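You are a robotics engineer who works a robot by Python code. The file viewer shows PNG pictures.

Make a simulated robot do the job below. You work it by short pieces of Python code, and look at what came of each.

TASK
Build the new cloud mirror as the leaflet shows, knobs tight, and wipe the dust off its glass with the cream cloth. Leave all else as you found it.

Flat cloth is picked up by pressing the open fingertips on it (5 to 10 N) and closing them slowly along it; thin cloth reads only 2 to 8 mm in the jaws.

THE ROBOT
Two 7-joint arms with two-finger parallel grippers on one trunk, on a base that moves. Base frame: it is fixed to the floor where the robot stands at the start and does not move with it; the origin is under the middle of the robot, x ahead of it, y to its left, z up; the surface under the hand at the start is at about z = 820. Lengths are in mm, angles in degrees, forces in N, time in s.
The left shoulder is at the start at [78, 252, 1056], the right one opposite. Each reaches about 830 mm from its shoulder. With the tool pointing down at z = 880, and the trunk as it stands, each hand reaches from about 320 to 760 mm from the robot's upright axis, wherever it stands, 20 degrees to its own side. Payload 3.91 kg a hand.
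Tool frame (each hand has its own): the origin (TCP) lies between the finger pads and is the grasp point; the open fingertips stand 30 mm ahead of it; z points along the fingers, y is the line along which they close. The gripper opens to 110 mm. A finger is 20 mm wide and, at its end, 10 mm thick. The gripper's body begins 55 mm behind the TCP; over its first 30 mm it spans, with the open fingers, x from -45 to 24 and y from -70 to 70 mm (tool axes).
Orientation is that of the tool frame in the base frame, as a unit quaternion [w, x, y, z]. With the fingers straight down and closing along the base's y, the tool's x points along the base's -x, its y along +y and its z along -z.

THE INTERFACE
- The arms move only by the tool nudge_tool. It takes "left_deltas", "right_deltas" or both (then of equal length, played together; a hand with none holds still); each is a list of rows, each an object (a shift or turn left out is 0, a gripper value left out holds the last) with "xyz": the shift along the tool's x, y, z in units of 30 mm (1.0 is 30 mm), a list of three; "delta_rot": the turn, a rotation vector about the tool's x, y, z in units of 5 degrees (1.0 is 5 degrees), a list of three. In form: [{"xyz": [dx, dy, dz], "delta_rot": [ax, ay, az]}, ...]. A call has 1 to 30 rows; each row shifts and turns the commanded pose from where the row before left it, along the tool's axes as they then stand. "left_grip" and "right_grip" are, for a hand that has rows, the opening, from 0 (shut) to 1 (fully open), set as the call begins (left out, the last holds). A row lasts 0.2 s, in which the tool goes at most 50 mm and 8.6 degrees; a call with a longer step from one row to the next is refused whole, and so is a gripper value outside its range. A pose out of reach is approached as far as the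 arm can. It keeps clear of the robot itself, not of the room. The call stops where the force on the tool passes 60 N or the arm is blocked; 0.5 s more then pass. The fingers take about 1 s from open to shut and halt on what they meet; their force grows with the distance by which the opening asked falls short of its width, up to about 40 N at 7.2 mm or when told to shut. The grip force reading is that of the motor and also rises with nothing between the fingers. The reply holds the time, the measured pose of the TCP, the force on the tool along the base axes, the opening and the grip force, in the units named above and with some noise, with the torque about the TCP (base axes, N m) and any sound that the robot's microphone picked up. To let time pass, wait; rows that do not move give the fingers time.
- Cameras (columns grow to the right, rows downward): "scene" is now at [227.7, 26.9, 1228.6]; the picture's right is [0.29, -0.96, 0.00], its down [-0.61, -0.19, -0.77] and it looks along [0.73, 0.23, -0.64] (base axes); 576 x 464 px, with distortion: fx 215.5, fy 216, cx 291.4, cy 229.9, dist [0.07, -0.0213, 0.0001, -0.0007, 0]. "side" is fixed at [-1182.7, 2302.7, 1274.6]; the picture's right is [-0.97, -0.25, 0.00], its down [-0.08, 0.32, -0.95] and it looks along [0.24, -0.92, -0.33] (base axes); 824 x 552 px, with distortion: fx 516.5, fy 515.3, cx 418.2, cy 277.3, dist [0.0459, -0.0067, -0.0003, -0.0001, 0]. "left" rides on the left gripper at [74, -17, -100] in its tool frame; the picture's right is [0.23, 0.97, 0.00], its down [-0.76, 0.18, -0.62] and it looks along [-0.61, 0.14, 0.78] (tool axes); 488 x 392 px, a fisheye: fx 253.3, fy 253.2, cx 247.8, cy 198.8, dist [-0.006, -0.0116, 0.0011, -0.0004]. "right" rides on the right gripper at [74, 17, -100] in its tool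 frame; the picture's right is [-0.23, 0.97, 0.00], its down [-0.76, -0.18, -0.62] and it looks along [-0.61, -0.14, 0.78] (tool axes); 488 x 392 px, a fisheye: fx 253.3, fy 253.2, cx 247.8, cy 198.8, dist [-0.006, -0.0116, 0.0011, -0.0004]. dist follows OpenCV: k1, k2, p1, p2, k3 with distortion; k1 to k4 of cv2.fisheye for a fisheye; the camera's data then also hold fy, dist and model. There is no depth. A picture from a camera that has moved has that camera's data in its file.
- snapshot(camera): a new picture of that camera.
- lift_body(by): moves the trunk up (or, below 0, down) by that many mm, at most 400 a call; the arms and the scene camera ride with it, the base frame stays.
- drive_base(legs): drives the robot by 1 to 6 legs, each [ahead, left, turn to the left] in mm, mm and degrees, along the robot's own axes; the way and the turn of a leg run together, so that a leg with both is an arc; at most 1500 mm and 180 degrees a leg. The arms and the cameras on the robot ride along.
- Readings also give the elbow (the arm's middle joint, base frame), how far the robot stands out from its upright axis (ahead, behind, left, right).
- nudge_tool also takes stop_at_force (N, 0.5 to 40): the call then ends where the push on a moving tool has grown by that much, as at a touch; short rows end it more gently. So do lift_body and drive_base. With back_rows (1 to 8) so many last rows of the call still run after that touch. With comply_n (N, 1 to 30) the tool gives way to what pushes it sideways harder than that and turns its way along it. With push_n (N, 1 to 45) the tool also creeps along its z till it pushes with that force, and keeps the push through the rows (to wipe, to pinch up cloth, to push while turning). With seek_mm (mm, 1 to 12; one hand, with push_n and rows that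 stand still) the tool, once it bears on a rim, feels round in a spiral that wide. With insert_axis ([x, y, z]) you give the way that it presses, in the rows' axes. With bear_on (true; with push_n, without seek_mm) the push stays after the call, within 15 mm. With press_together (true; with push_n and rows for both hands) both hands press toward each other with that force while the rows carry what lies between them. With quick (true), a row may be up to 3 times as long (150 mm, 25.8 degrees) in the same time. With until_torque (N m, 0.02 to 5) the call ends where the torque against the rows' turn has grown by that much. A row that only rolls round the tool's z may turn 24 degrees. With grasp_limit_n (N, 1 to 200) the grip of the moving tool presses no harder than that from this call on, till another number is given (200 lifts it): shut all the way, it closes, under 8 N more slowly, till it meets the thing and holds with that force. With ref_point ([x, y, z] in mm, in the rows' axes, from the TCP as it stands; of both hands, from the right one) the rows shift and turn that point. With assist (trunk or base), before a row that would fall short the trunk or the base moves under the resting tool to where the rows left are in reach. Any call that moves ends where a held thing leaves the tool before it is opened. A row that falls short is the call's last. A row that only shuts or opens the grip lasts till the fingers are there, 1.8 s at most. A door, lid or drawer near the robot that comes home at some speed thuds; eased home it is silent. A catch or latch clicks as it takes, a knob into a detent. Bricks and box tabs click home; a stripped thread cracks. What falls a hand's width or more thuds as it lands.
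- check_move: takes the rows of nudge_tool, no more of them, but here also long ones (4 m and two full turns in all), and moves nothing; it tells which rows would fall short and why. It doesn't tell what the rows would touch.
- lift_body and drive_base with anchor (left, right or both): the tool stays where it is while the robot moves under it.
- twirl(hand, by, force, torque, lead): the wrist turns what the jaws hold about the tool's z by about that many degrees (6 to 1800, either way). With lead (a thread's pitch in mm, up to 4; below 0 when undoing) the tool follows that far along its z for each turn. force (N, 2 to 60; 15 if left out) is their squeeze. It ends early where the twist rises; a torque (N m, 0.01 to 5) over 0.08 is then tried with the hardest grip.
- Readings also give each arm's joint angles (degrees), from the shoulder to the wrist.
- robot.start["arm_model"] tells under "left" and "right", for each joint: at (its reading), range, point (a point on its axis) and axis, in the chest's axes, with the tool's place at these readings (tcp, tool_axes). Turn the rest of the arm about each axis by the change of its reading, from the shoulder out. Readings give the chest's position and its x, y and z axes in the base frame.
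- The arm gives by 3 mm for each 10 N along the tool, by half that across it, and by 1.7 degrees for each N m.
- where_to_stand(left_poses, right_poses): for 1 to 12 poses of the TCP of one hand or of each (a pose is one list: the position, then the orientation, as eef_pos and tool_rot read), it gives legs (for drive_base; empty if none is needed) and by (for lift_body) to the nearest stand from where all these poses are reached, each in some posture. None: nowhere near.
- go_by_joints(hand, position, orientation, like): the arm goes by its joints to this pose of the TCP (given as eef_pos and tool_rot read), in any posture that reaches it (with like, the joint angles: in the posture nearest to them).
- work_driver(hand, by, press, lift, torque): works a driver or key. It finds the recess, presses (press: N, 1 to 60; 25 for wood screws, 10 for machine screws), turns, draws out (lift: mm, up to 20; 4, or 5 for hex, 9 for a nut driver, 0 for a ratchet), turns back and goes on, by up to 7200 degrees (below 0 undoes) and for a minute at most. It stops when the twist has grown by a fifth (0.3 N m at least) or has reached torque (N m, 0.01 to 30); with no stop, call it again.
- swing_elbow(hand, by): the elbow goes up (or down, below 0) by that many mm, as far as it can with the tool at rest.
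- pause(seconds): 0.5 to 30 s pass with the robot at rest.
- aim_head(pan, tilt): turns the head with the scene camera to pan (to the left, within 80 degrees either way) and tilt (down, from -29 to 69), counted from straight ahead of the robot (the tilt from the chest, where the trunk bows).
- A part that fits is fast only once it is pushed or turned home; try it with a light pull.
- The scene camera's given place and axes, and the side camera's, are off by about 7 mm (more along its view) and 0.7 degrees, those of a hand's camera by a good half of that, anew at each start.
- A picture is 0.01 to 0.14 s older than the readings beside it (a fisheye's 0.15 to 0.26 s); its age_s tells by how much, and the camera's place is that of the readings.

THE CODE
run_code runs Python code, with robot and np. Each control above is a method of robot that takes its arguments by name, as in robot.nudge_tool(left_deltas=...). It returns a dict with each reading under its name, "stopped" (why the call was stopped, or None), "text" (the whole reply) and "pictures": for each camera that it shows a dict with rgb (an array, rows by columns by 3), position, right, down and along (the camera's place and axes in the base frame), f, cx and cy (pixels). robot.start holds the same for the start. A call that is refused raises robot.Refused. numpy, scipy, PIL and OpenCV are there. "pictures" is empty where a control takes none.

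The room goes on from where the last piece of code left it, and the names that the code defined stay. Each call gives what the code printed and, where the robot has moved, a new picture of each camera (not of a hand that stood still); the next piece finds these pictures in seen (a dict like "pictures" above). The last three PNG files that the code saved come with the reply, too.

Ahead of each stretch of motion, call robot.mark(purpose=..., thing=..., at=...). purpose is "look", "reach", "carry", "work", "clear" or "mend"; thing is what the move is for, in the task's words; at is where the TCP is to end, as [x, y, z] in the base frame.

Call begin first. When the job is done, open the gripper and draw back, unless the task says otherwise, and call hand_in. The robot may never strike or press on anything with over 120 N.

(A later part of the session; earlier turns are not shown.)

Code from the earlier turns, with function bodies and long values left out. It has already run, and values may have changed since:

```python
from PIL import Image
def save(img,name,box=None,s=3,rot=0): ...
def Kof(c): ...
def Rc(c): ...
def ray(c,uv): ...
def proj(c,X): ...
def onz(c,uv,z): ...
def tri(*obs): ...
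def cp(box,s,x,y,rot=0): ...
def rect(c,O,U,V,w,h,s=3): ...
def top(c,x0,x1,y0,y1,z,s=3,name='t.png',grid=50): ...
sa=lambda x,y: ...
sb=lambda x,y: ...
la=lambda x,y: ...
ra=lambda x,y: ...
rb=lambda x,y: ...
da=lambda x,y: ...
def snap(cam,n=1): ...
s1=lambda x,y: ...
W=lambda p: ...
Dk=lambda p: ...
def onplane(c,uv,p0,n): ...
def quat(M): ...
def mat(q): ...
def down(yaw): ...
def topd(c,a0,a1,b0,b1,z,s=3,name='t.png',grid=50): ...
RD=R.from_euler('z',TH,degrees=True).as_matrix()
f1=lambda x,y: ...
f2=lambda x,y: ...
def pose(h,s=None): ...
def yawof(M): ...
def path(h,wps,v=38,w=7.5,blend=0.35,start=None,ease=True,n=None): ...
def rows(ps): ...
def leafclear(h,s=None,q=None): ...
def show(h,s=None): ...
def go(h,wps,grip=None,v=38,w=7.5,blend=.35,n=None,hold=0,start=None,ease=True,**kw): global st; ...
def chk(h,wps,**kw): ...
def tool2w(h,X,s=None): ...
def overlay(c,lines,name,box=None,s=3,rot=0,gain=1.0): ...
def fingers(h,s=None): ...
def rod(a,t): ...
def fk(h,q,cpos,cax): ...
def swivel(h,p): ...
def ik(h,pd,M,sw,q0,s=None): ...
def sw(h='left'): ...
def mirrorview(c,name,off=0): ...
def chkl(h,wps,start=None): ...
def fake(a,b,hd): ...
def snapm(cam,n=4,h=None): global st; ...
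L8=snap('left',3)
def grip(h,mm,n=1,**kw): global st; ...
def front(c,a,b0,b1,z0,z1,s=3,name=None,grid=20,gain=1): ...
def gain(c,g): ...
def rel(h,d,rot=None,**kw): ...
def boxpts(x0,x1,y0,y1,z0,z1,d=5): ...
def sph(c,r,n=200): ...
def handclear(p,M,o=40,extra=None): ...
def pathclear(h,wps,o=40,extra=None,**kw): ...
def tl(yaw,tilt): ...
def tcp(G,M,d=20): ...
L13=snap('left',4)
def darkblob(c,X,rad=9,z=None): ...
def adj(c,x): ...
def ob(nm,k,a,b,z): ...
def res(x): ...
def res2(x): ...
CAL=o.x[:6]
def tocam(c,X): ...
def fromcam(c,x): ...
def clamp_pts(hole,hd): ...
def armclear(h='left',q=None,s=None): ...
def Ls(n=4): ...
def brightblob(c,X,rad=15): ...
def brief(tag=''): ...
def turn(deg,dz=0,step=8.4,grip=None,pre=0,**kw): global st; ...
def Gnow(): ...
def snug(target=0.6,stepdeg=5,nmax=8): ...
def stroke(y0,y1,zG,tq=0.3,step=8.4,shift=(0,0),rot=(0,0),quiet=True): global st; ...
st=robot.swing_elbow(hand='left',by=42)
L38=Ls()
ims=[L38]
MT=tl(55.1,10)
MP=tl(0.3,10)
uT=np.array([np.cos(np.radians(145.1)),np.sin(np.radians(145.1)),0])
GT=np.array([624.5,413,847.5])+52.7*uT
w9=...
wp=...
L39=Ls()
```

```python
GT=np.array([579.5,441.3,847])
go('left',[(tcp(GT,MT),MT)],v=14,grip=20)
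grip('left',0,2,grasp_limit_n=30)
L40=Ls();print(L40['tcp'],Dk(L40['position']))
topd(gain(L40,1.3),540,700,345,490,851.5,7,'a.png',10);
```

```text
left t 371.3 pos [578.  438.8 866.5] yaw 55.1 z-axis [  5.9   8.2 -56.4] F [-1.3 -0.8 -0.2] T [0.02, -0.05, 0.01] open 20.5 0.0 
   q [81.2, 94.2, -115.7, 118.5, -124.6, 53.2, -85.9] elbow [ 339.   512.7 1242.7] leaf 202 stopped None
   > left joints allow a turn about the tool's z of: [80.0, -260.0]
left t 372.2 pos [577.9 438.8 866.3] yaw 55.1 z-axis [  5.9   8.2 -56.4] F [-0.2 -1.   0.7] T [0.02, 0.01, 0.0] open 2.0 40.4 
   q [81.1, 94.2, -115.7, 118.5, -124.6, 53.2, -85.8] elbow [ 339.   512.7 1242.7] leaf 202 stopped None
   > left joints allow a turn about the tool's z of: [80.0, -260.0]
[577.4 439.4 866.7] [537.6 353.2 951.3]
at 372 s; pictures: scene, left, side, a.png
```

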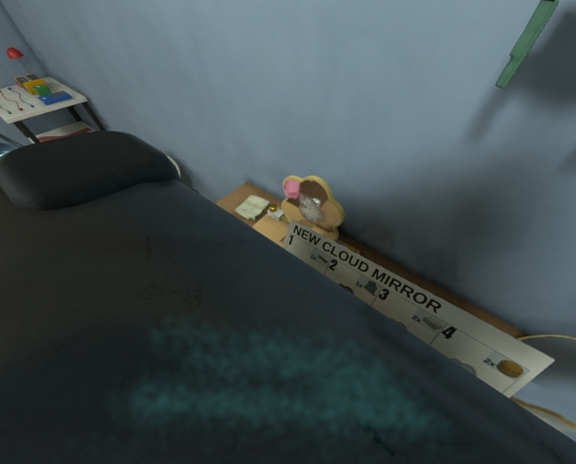

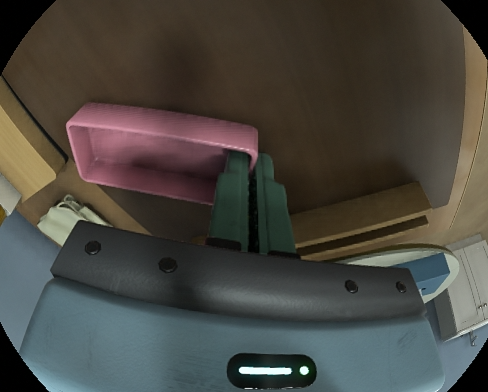

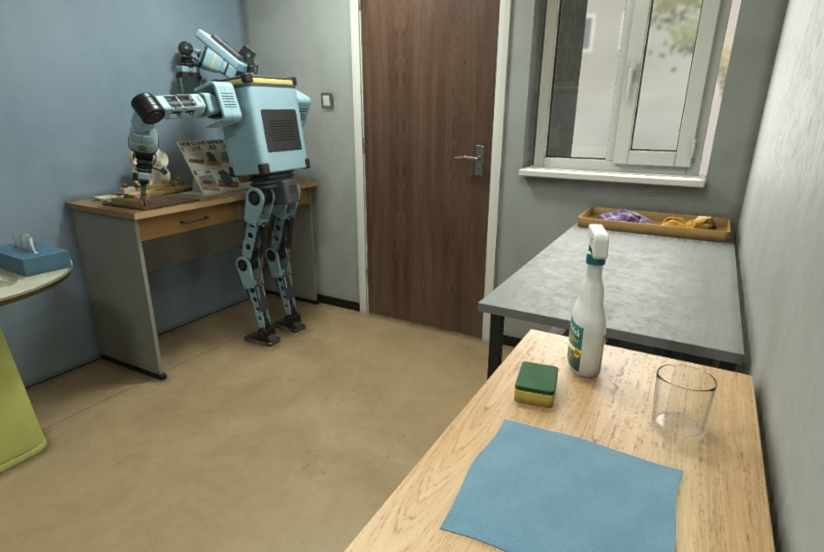

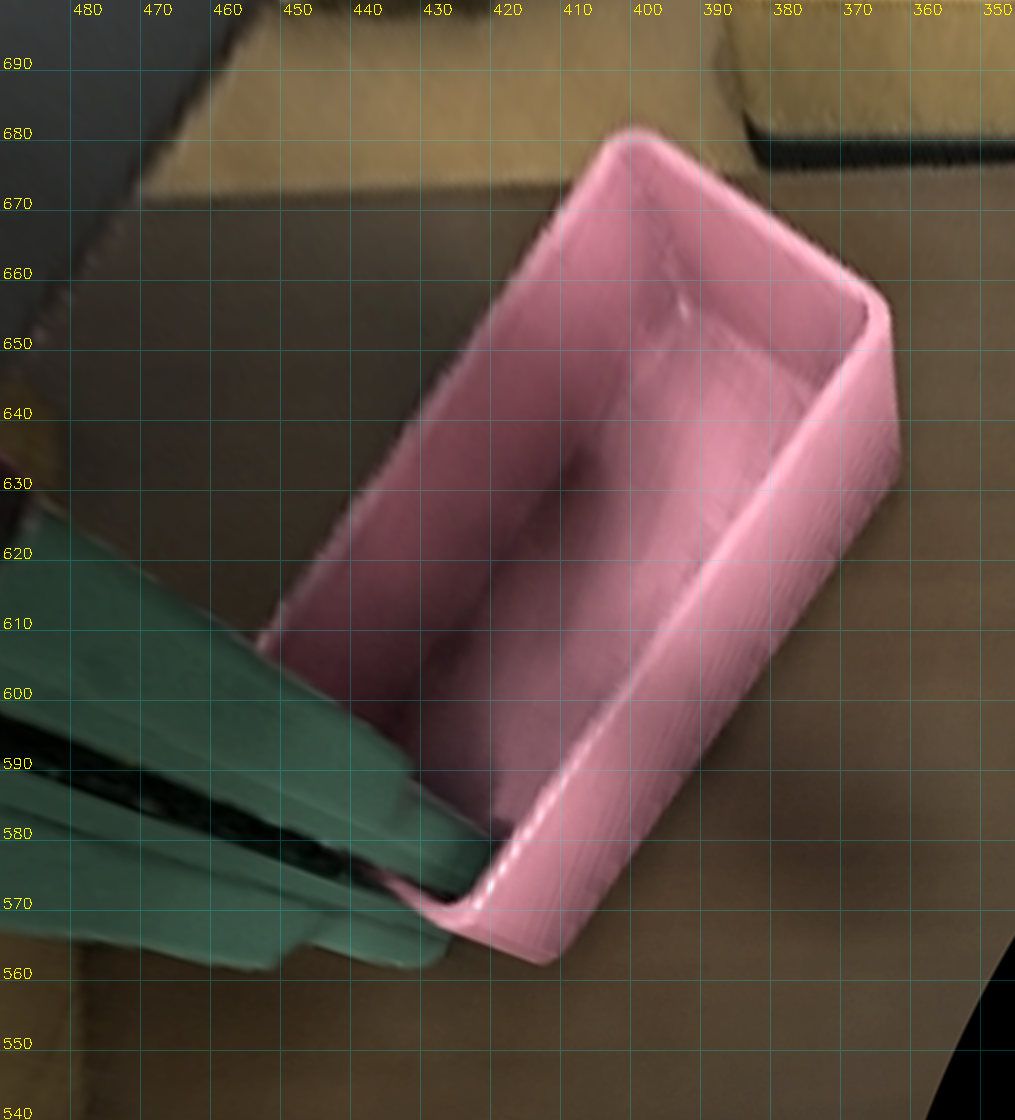

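```python
def tray_pts(c,hd,z):
    u=np.array([np.cos(np.radians(hd)),np.sin(np.radians(hd)),0]);v=np.array([-u[1],u[0],0]);h=np.array([*c,z])
    return [h+54*u+23.2*v,h+54*u-23.2*v,h-54*u-23.2*v,h-54*u+23.2*v]
TP=tray_pts([623.4,411.6],-34.8,852.5)
overlay(L40,[W(np.array(TP+TP[:1]).T).T],'b.png',(50,80,300,220),5.5,0,1.3)
TC=[tocam(L40,x) for x in TP]
robot.mark(purpose='carry',thing='pink tray',at=list(W(tcp([755,272,857],MP))))
go('left',[(tcp(GT+[0,0,48],MT),MT),(tcp([680,370,900],tl(20,10)),tl(20,10)),(tcp([752,272,886],MP),MP)],v=28,w=6,hold=3)
L41=Ls();print(L41['tcp'],Dk(L41['position']));TPn=[fromcam(L41,x) for x in TC];print(TPn)
Image.fromarray(np.vstack([topd(gain(L41,1.3),700,820,140,300,841.5,6,None,10),topd(gain(L41,1.3),715,795,140,300,np.mean(TPn,0)[2],6,None,10)])).save('a.png')
```

```text
left t 375.5 pos [747.7 269.1 905.2] yaw 0.3 z-axis [ 10.1  -0.1 -56.4] F [-0.4  0.5 -0.6] T [-0.0, 0.01, 0.01] open 1.7 39.9 
   q [89.5, 63.4, -109.5, 109.5, -112.1, 59.9, -126.1] elbow [ 509.1  465.  1224.4] leaf 62 stopped None
   > left joints allow a turn about the tool's z of: [50.0, -300.0]
[746.8 269.8 906.4] [653.3 252.8 990.9]
[array([774.1, 162.6, 892. ]), array([727.7, 162.2, 892.1]), array([726.9, 270.2, 892.1]), array([773.3, 270.6, 892. ])]
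at 376 s; pictures: scene, left, side, b.png, a.png
```

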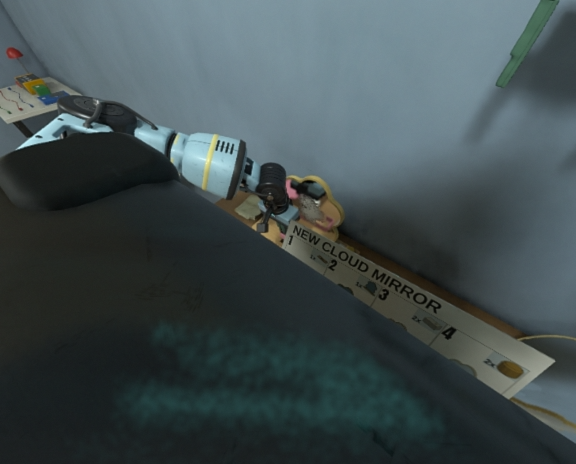

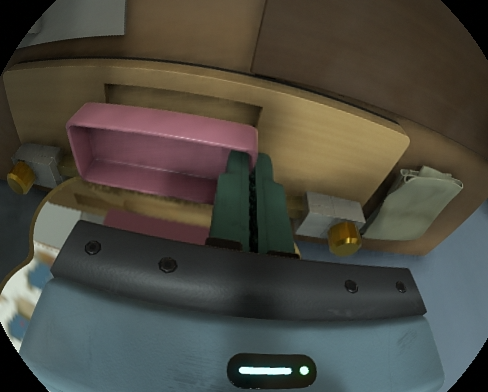

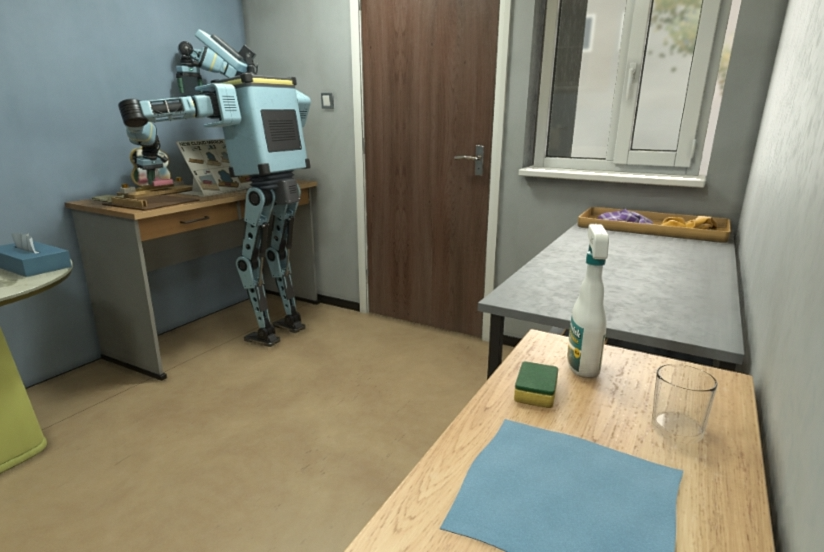

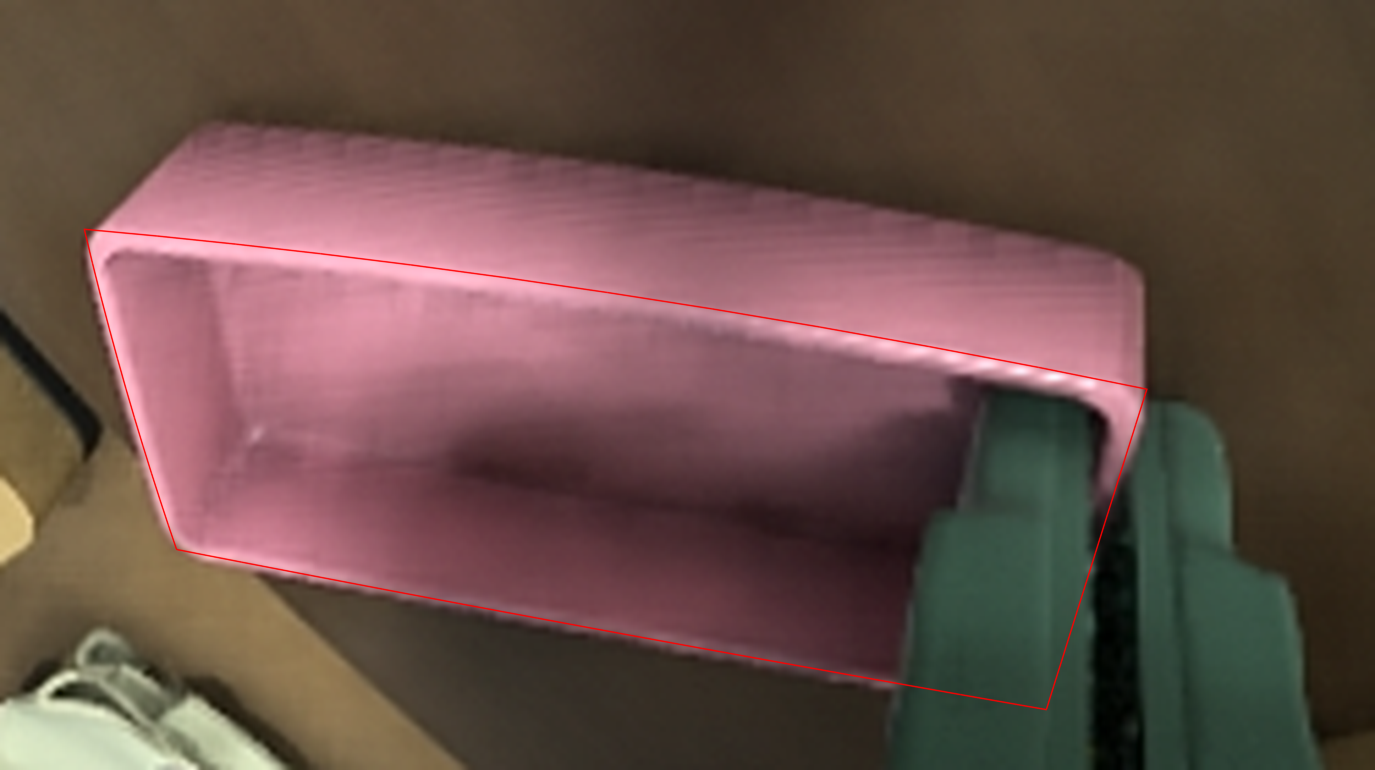

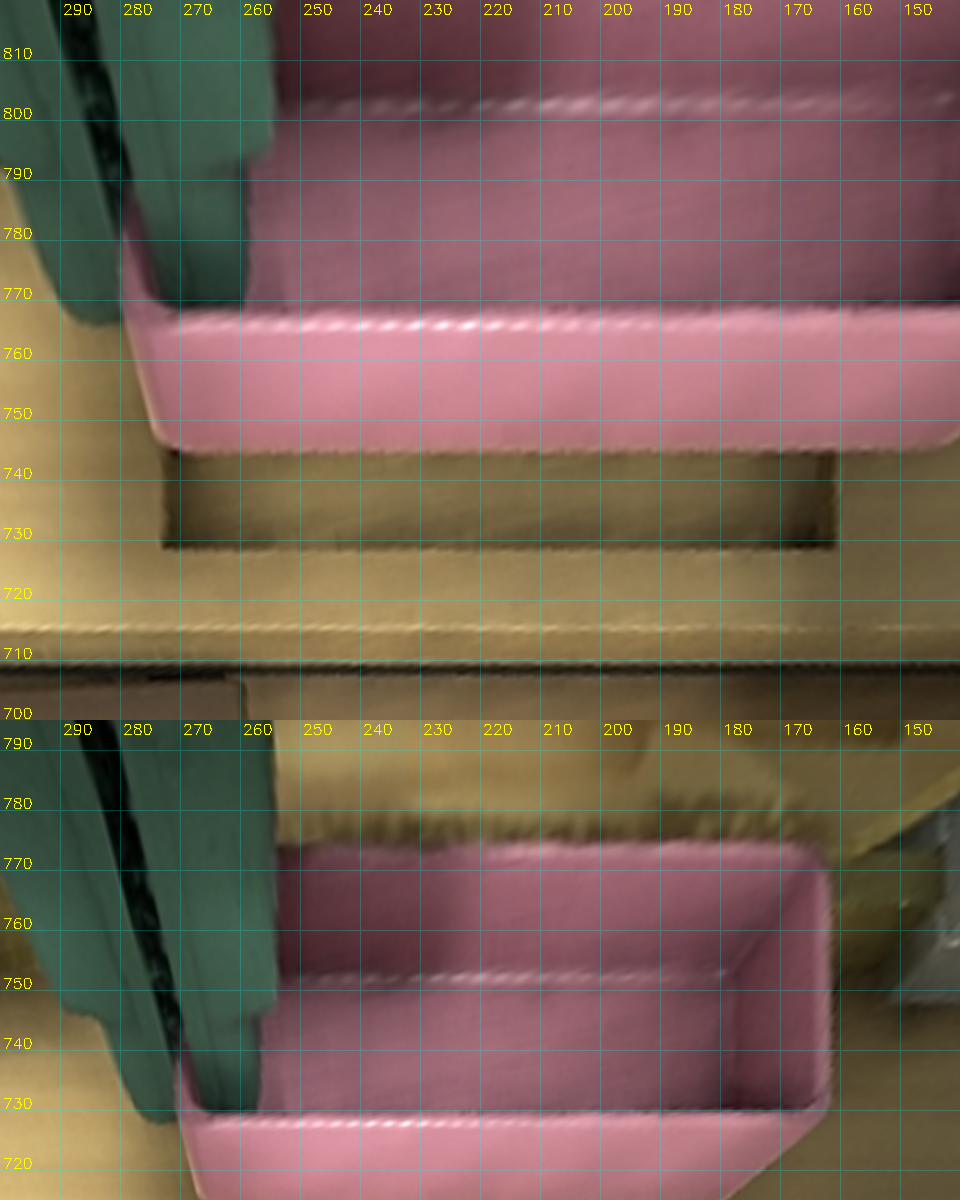

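```python
rel('left',[2.7,0.9,-19],rot=[0,0,-0.45],v=7,hold=3)
L42=Ls();print(L42['tcp'],Dk(L42['position']));TPn=[fromcam(L42,x) for x in TC];print(TPn)
Image.fromarray(np.vstack([topd(gain(L42,1.3),705,765,140,300,843,8,None,10),topd(gain(L42,1.3),715,795,140,300,np.mean(TPn,0)[2]+1,8,None,10)])).save('a.png')
```

```text
left t 377.0 pos [750.9 271.3 886.6] yaw 359.7 z-axis [ 10.1  -0.2 -56.4] F [-0.1 -0.7 -1. ] T [0.02, 0.03, 0.01] open 1.7 40.2 
   q [87.3, 62.1, -110.0, 107.0, -113.3, 57.5, -126.6] elbow [ 518.4  458.9 1214.7] leaf 66 stopped None
   > left joints allow a turn about the tool's z of: [50.0, -310.0]
[749.2 272.  886.3] [655.5 255.8 970.8]
[array([775.5, 164.7, 871.7]), array([729.1, 164.8, 871.8]), array([729.2, 272.8, 871.9]), array([775.6, 272.7, 871.9])]
at 377 s; pictures: scene, left, side, a.png
```

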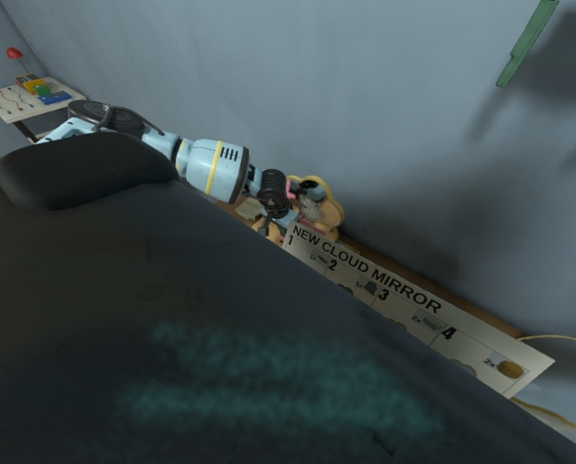

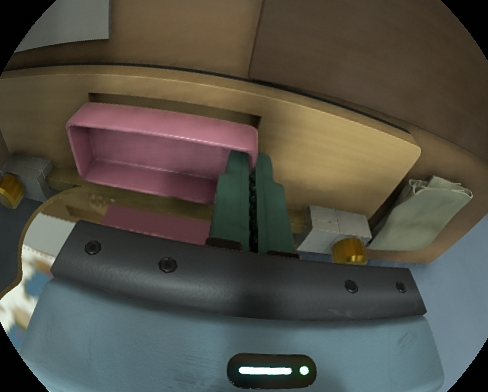

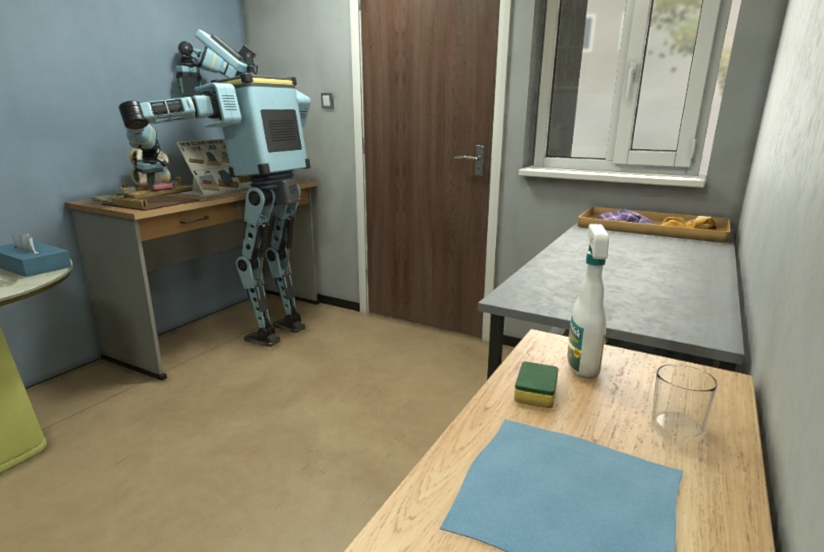

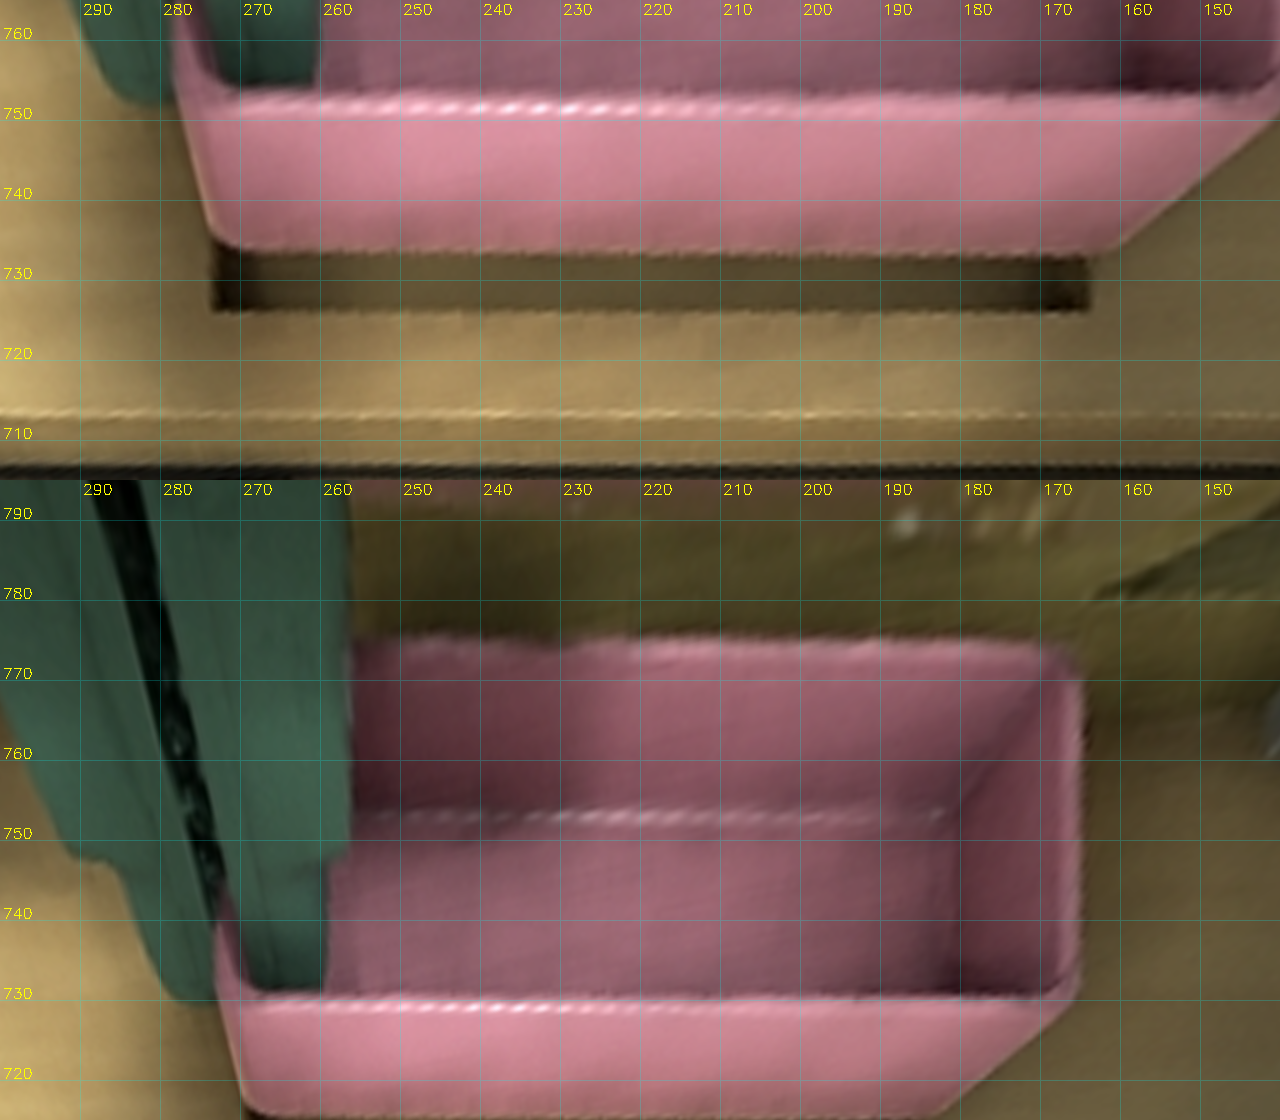

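```python
p,M=pose('left')
go('left',[(p+[-0.7,-0.3,-2.5],M),(p+[-0.7,-0.3,-16],M)],v=2,ease=False,stop_at_force=5)
L43=Ls();print(L43['tcp'],Dk(L43['position']));TPn=[fromcam(L43,x) for x in TC];print(TPn)
Image.fromarray(np.vstack([topd(gain(L43,1.3),705,765,140,300,842.3,8,None,10),topd(gain(L43,1.3),715,795,140,300,np.mean(TPn,0)[2]+1,8,None,10)])).save('a.png')
save(gain(L42,1.3)['rgb'],'b.png',(350,150,488,280),9,180)
save(gain(L39,1.2)['rgb'],'c.png',(30,145,160,245),9,180)
```

```text
left t 379.6 pos [750.  271.6 873.6] yaw 359.7 z-axis [ 10.1  -0.2 -56.4] F [-0.1  0.4  0.9] T [0.03, 0.02, 0.01] open 1.7 40.0 
   q [85.8, 61.4, -110.2, 105.8, -114.4, 56.1, -126.1] elbow [ 517.3  455.9 1207.8] leaf 68 stopped stopped in row 9 (left hand): the force on the tool changed by as much as was asked; the commanded pose now lies on the row's line, as far along as the tool got
   > left joints allow a turn about the tool's z of: [50.0, -310.0]
   > stopped in row 9 (left hand): the force on the tool changed by as much as was asked; the commanded pose now lies on the row's line, as far along as the tool got
[749.7 273.1 874.1] [656.  257.  958.6]
[array([776.1, 166. , 859.6]), array([729.7, 166. , 859.6]), array([729.6, 274. , 859.8]), array([776. , 274. , 859.7])]
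at 380 s; pictures: scene, left, side, a.png, b.png, c.png
```

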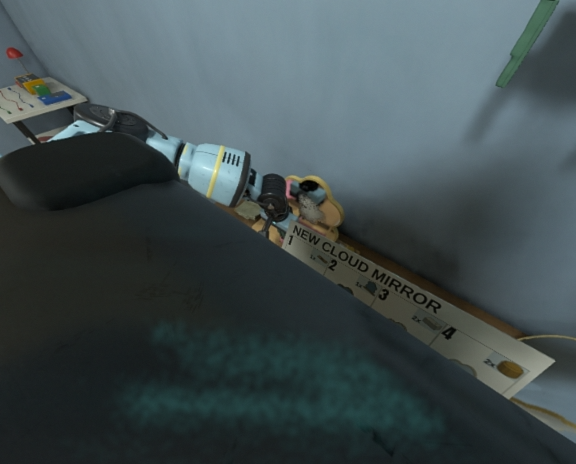

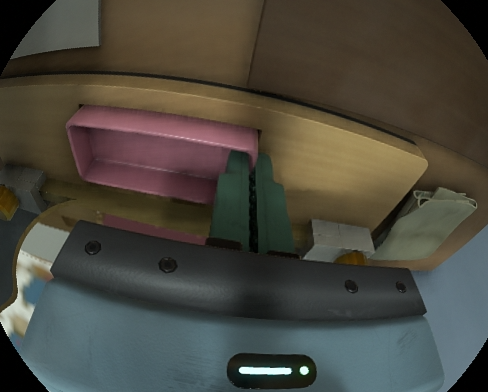

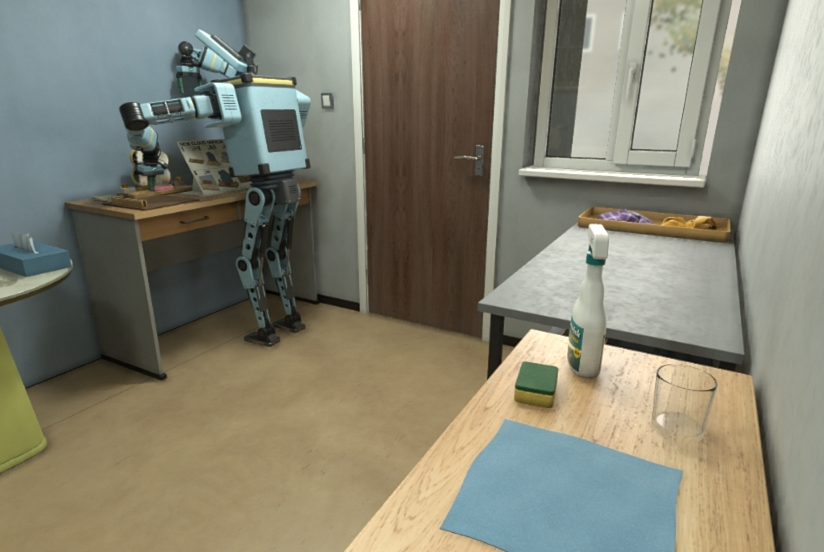

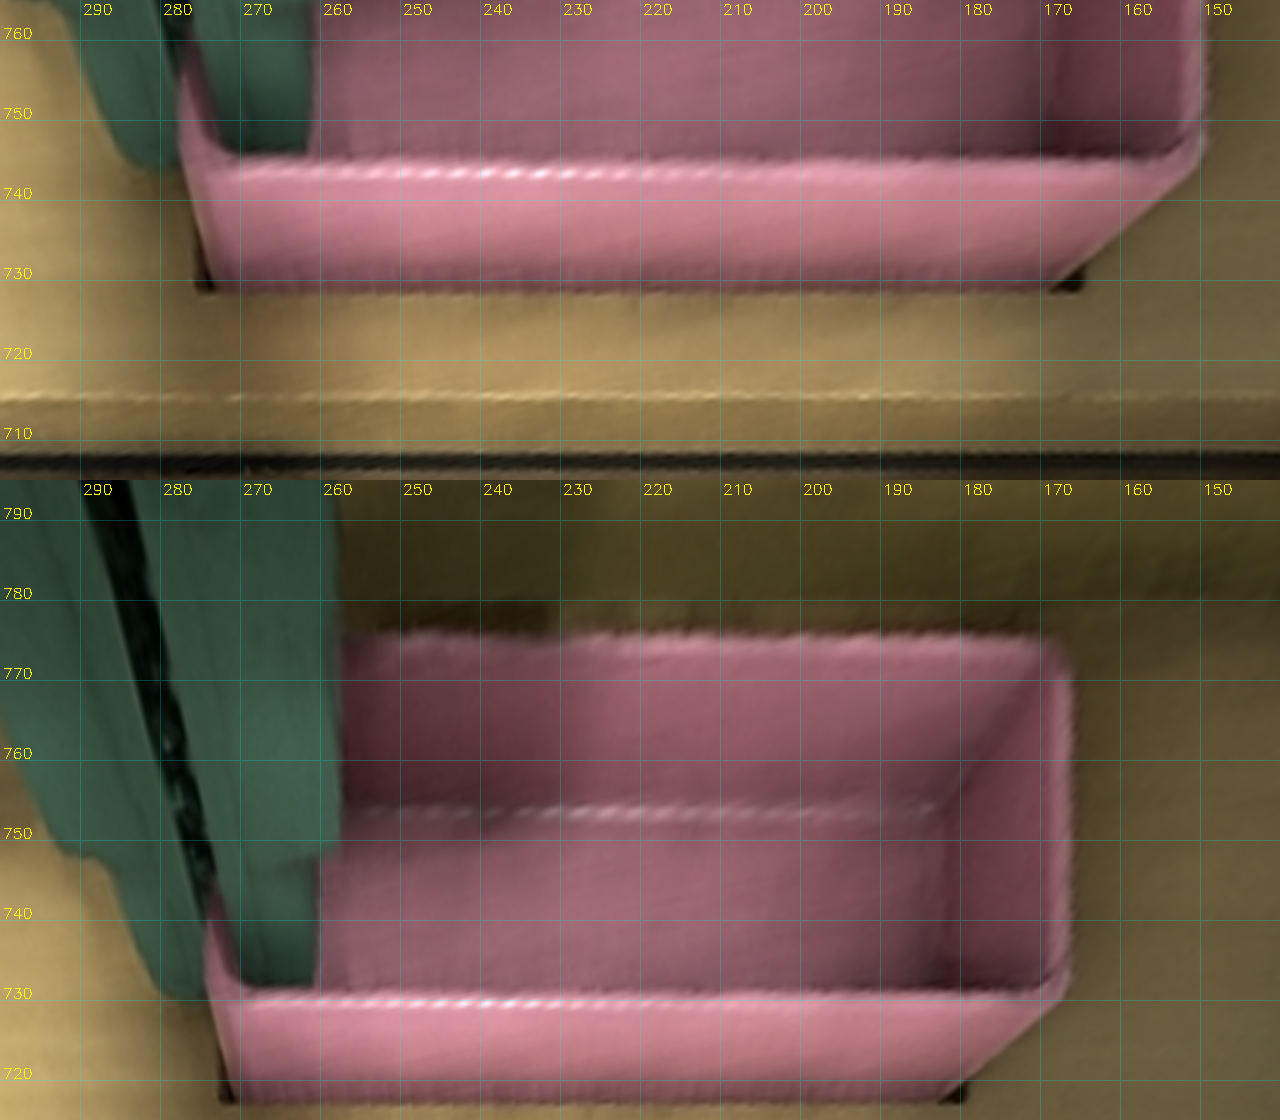

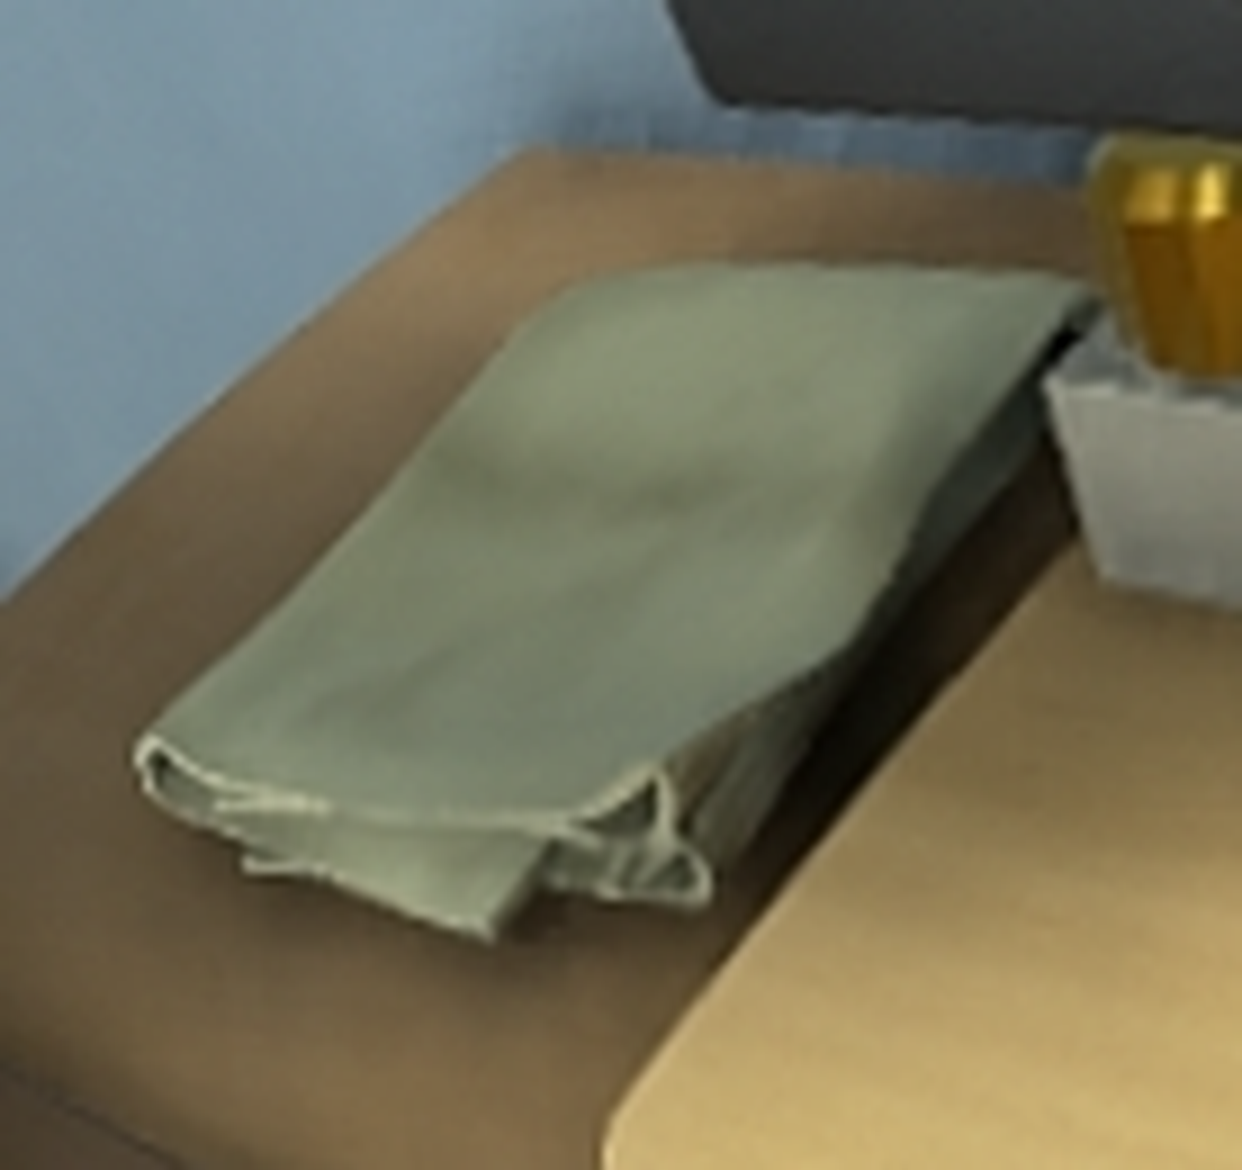

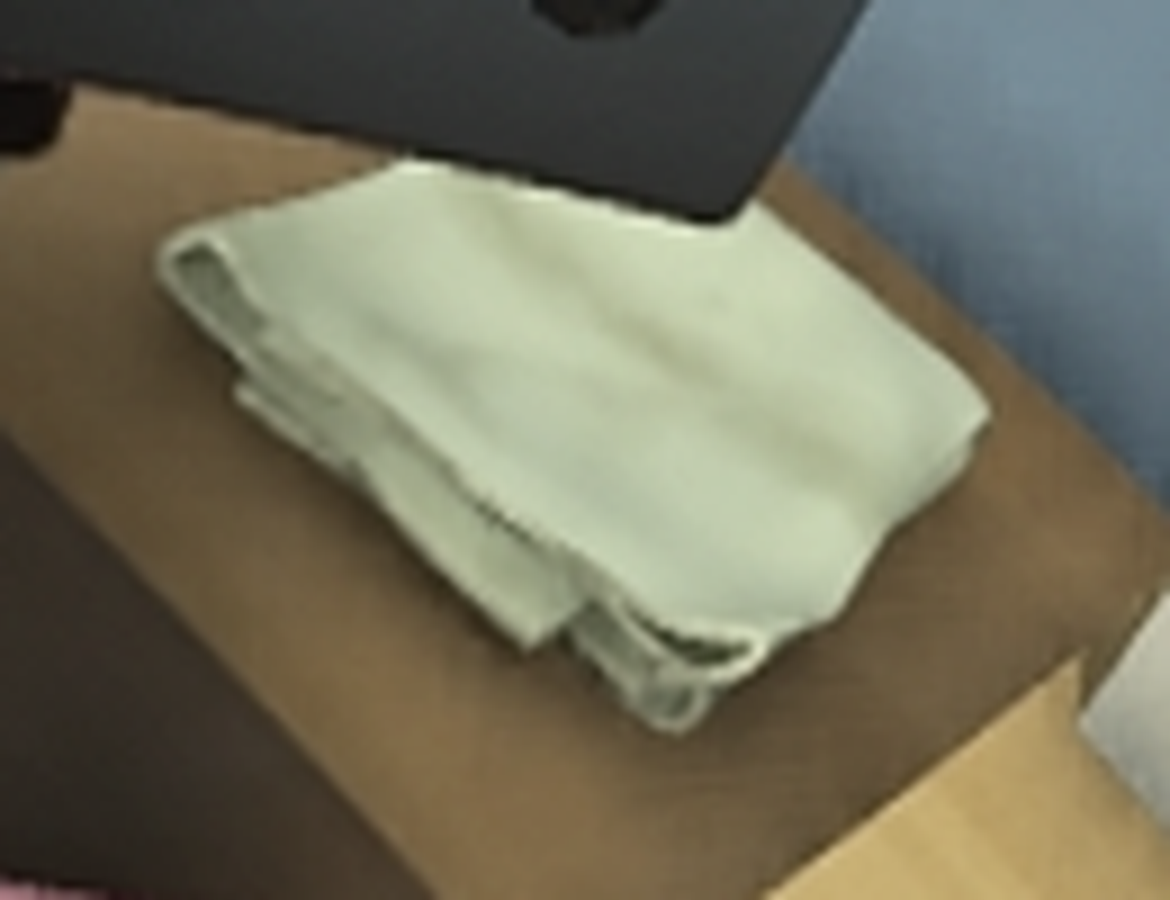

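```python
show('left'); show('right')
c=Ls(); save(c['rgb'],'l.png',None,2)
s=snap('scene',2); save(s['rgb'],'s.png',None,2)
```

```text
left t 379.6 pos [750.  271.6 873.6] yaw 359.7 z-axis [ 10.1  -0.2 -56.4] F [-0.1  0.4  0.9] T [0.03, 0.02, 0.01] open 1.7 40.0 
   q [85.8, 61.4, -110.2, 105.8, -114.4, 56.1, -126.1] elbow [ 517.3  455.9 1207.8] leaf 68 stopped stopped in row 9 (left hand): the force on the tool changed by as much as was asked; the commanded pose now lies on the row's line, as far along as the tool got
   > left joints allow a turn about the tool's z of: [50.0, -310.0]
   > stopped in row 9 (left hand): the force on the tool changed by as much as was asked; the commanded pose now lies on the row's line, as far along as the tool got
right t 379.6 pos [ 814.6  -91.3 1347.4] yaw 360.0 z-axis [  0.3   0.  -57.3] F [-0.8  0.1 -1.1] T [-0.04, 0.02, 0.01] open 110.1 0.2 
   q [121.8, 1.7, -76.1, 53.5, -78.1, 115.2, -122.7] elbow [ 642.2 -310.  1398.3] leaf 252 stopped stopped in row 9 (left hand): the force on the tool changed by as much as was asked; the commanded pose now lies on the row's line, as far along as the tool got
   > left joints allow a turn about the tool's z of: [50.0, -310.0]
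   > stopped in row 9 (left hand): the force on the tool changed by as much as was asked; the commanded pose now lies on the row's line, as far along as the tool got
at 380 s; pictures: l.png, s.png
```

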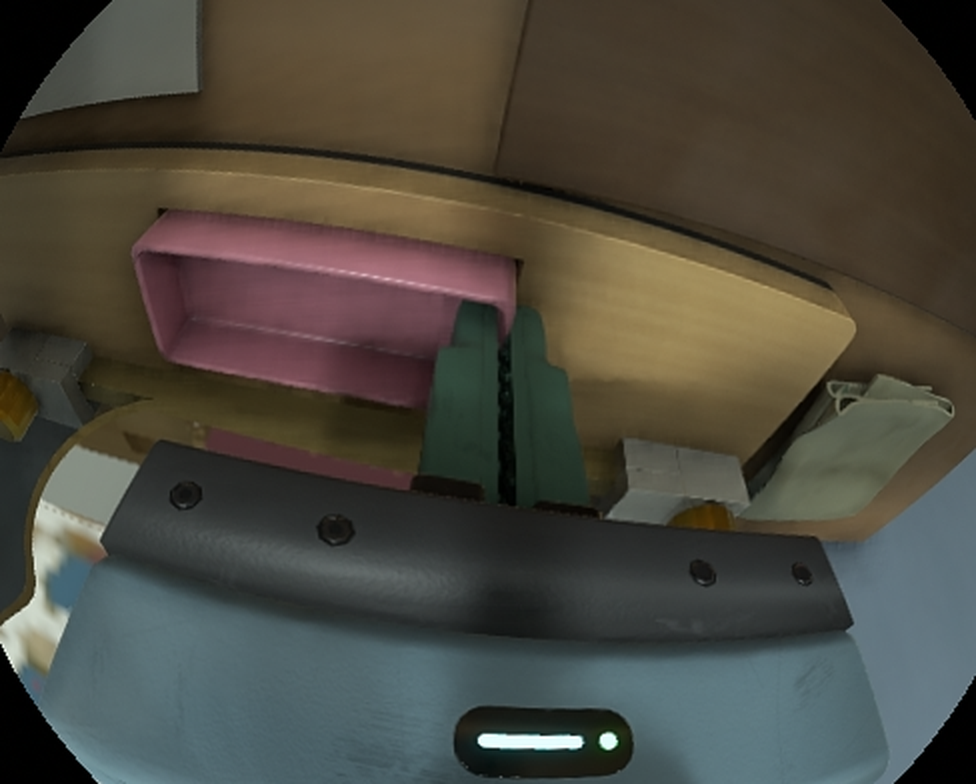

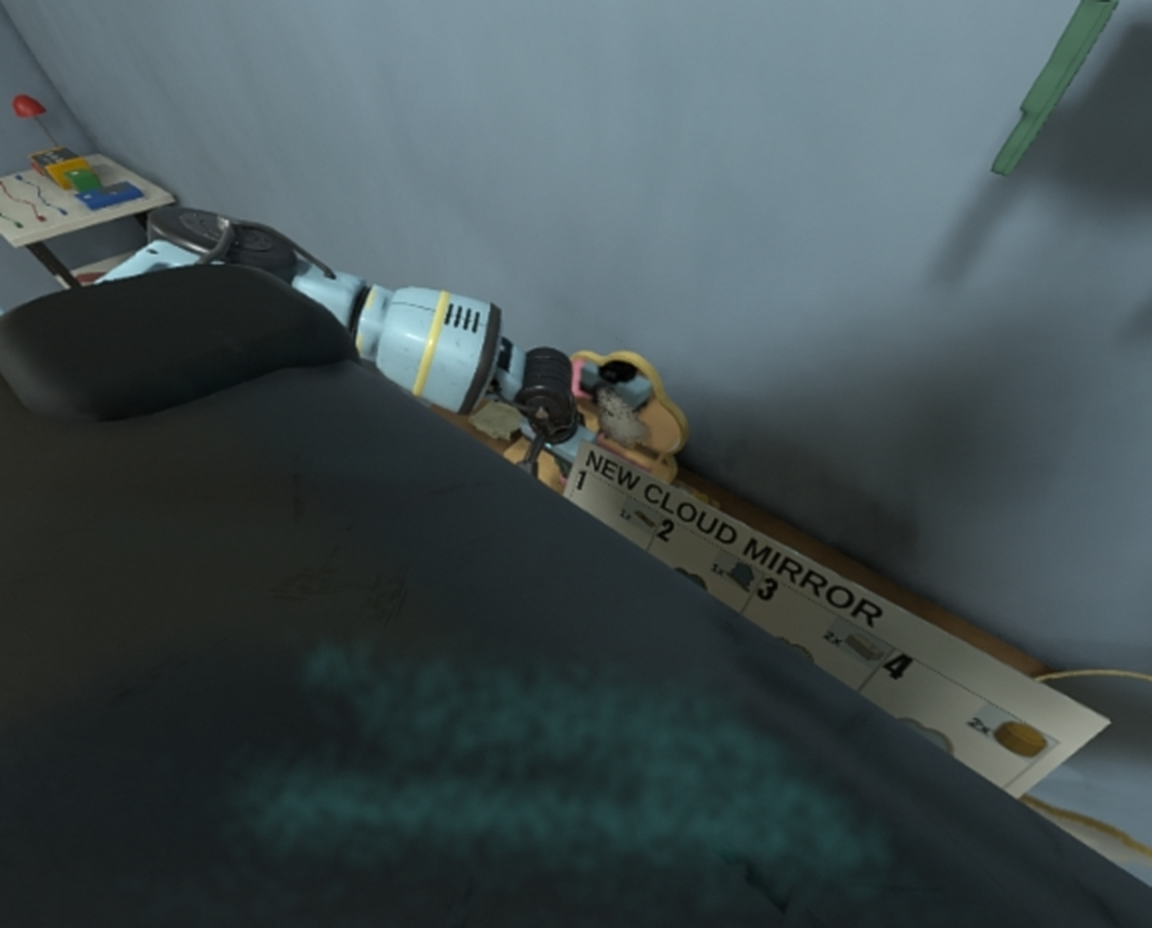

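```python
p,M=pose('left')
wps=[(p-45*(RD.T@M[:,2]),M),([745,350,950],tl(0,10)),([780,462,945],tl(0,4))]
pathclear('left',wps,o=20)
chkl('left',wps)
topd(c,720,900,380,560,836,4,'t.png',20);
save(gain(c,1.6)['rgb'],'l.png',(360,170,488,290),8)
```

```text
rows 8 
 mirror [24, 27, 32, 31, 29, 38, 39, 65, 80] 
 leaflet 57 wall 80 lowest 842
every row is in reach
at 380 s; pictures: scene, side, t.png, l.png
```

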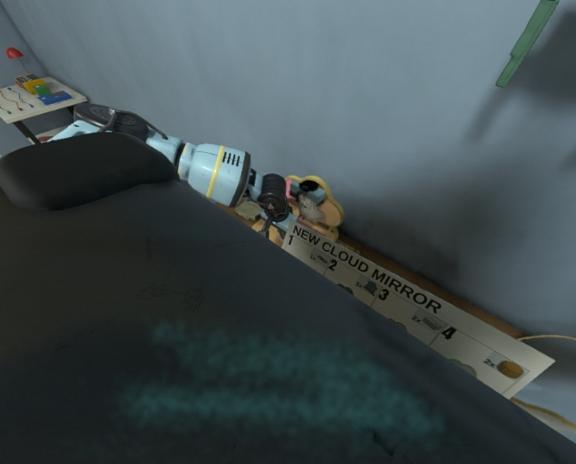

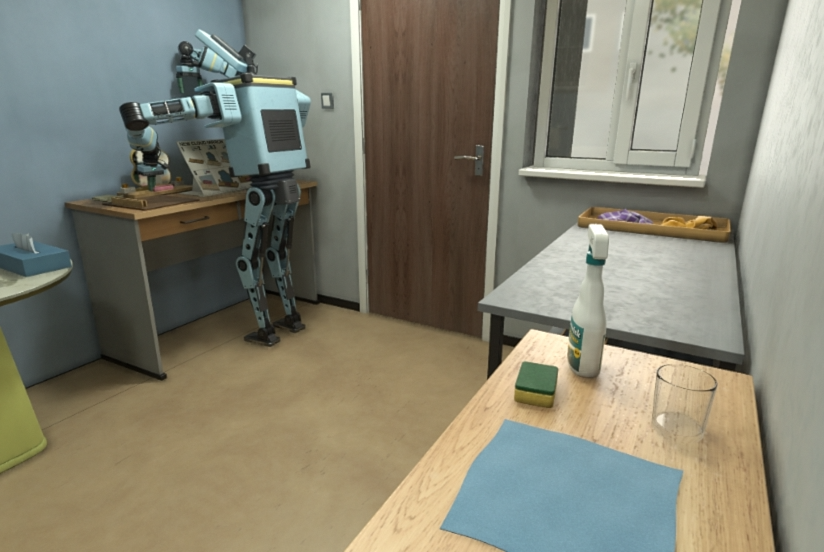

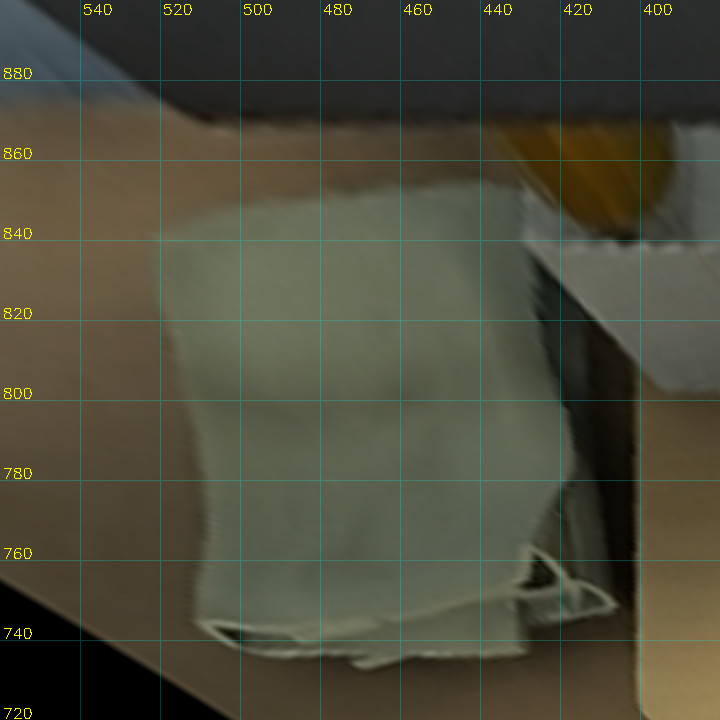

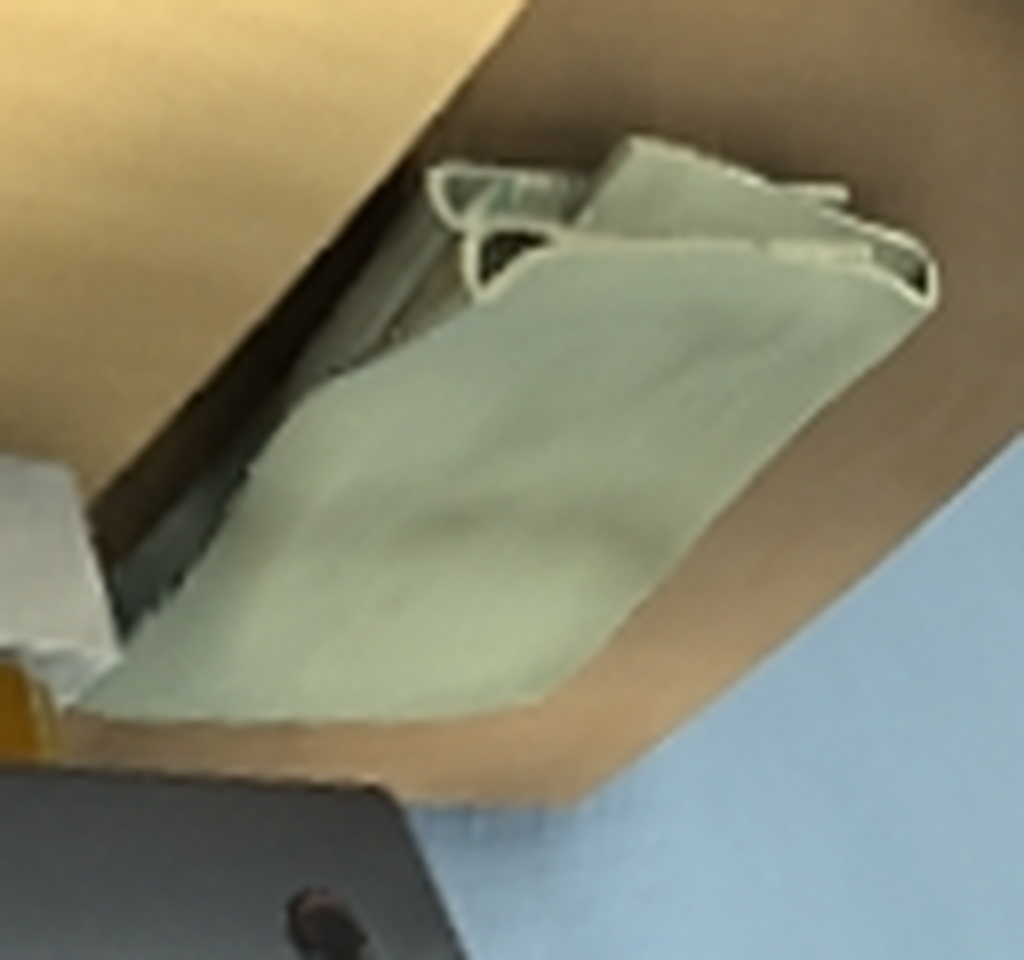

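```python
robot.mark(purpose='clear',thing='pink tray',at=list(W(wps[0][0])))
grip('left',20,1,grasp_limit_n=200)
ps=path('left',wps)
rw=rows(ps)
st=robot.nudge_tool(left_deltas=rw[:3]) if False else st
go('left',wps[:1])
c=Ls(); save(c['rgb'],'l.png',None,2)
```

```text
left t 380.1 pos [750.  271.5 873.6] yaw 359.7 z-axis [ 10.1  -0.2 -56.4] F [-1.  -0.2  0.4] T [0.0, 0.0, -0.03] open 19.6 0.1 
   q [85.7, 61.4, -110.2, 105.8, -114.4, 56.1, -126.1] elbow [ 517.3  455.9 1207.8] leaf 68 stopped None
   > left joints allow a turn about the tool's z of: [50.0, -310.0]
left t 381.0 pos [741.9 271.8 917.4] yaw 359.8 z-axis [ 10.1  -0.2 -56.4] F [ 0.6 -0.8  0.4] T [0.01, 0.02, 0.03] open 19.6 0.1 
   q [89.8, 65.3, -108.0, 111.7, -111.7, 61.6, -126.8] elbow [ 504.3  467.3 1227.6] leaf 63 stopped None
   > left joints allow a turn about the tool's z of: [50.0, -300.0]
at 381 s; pictures: scene, left, side, l.png
```

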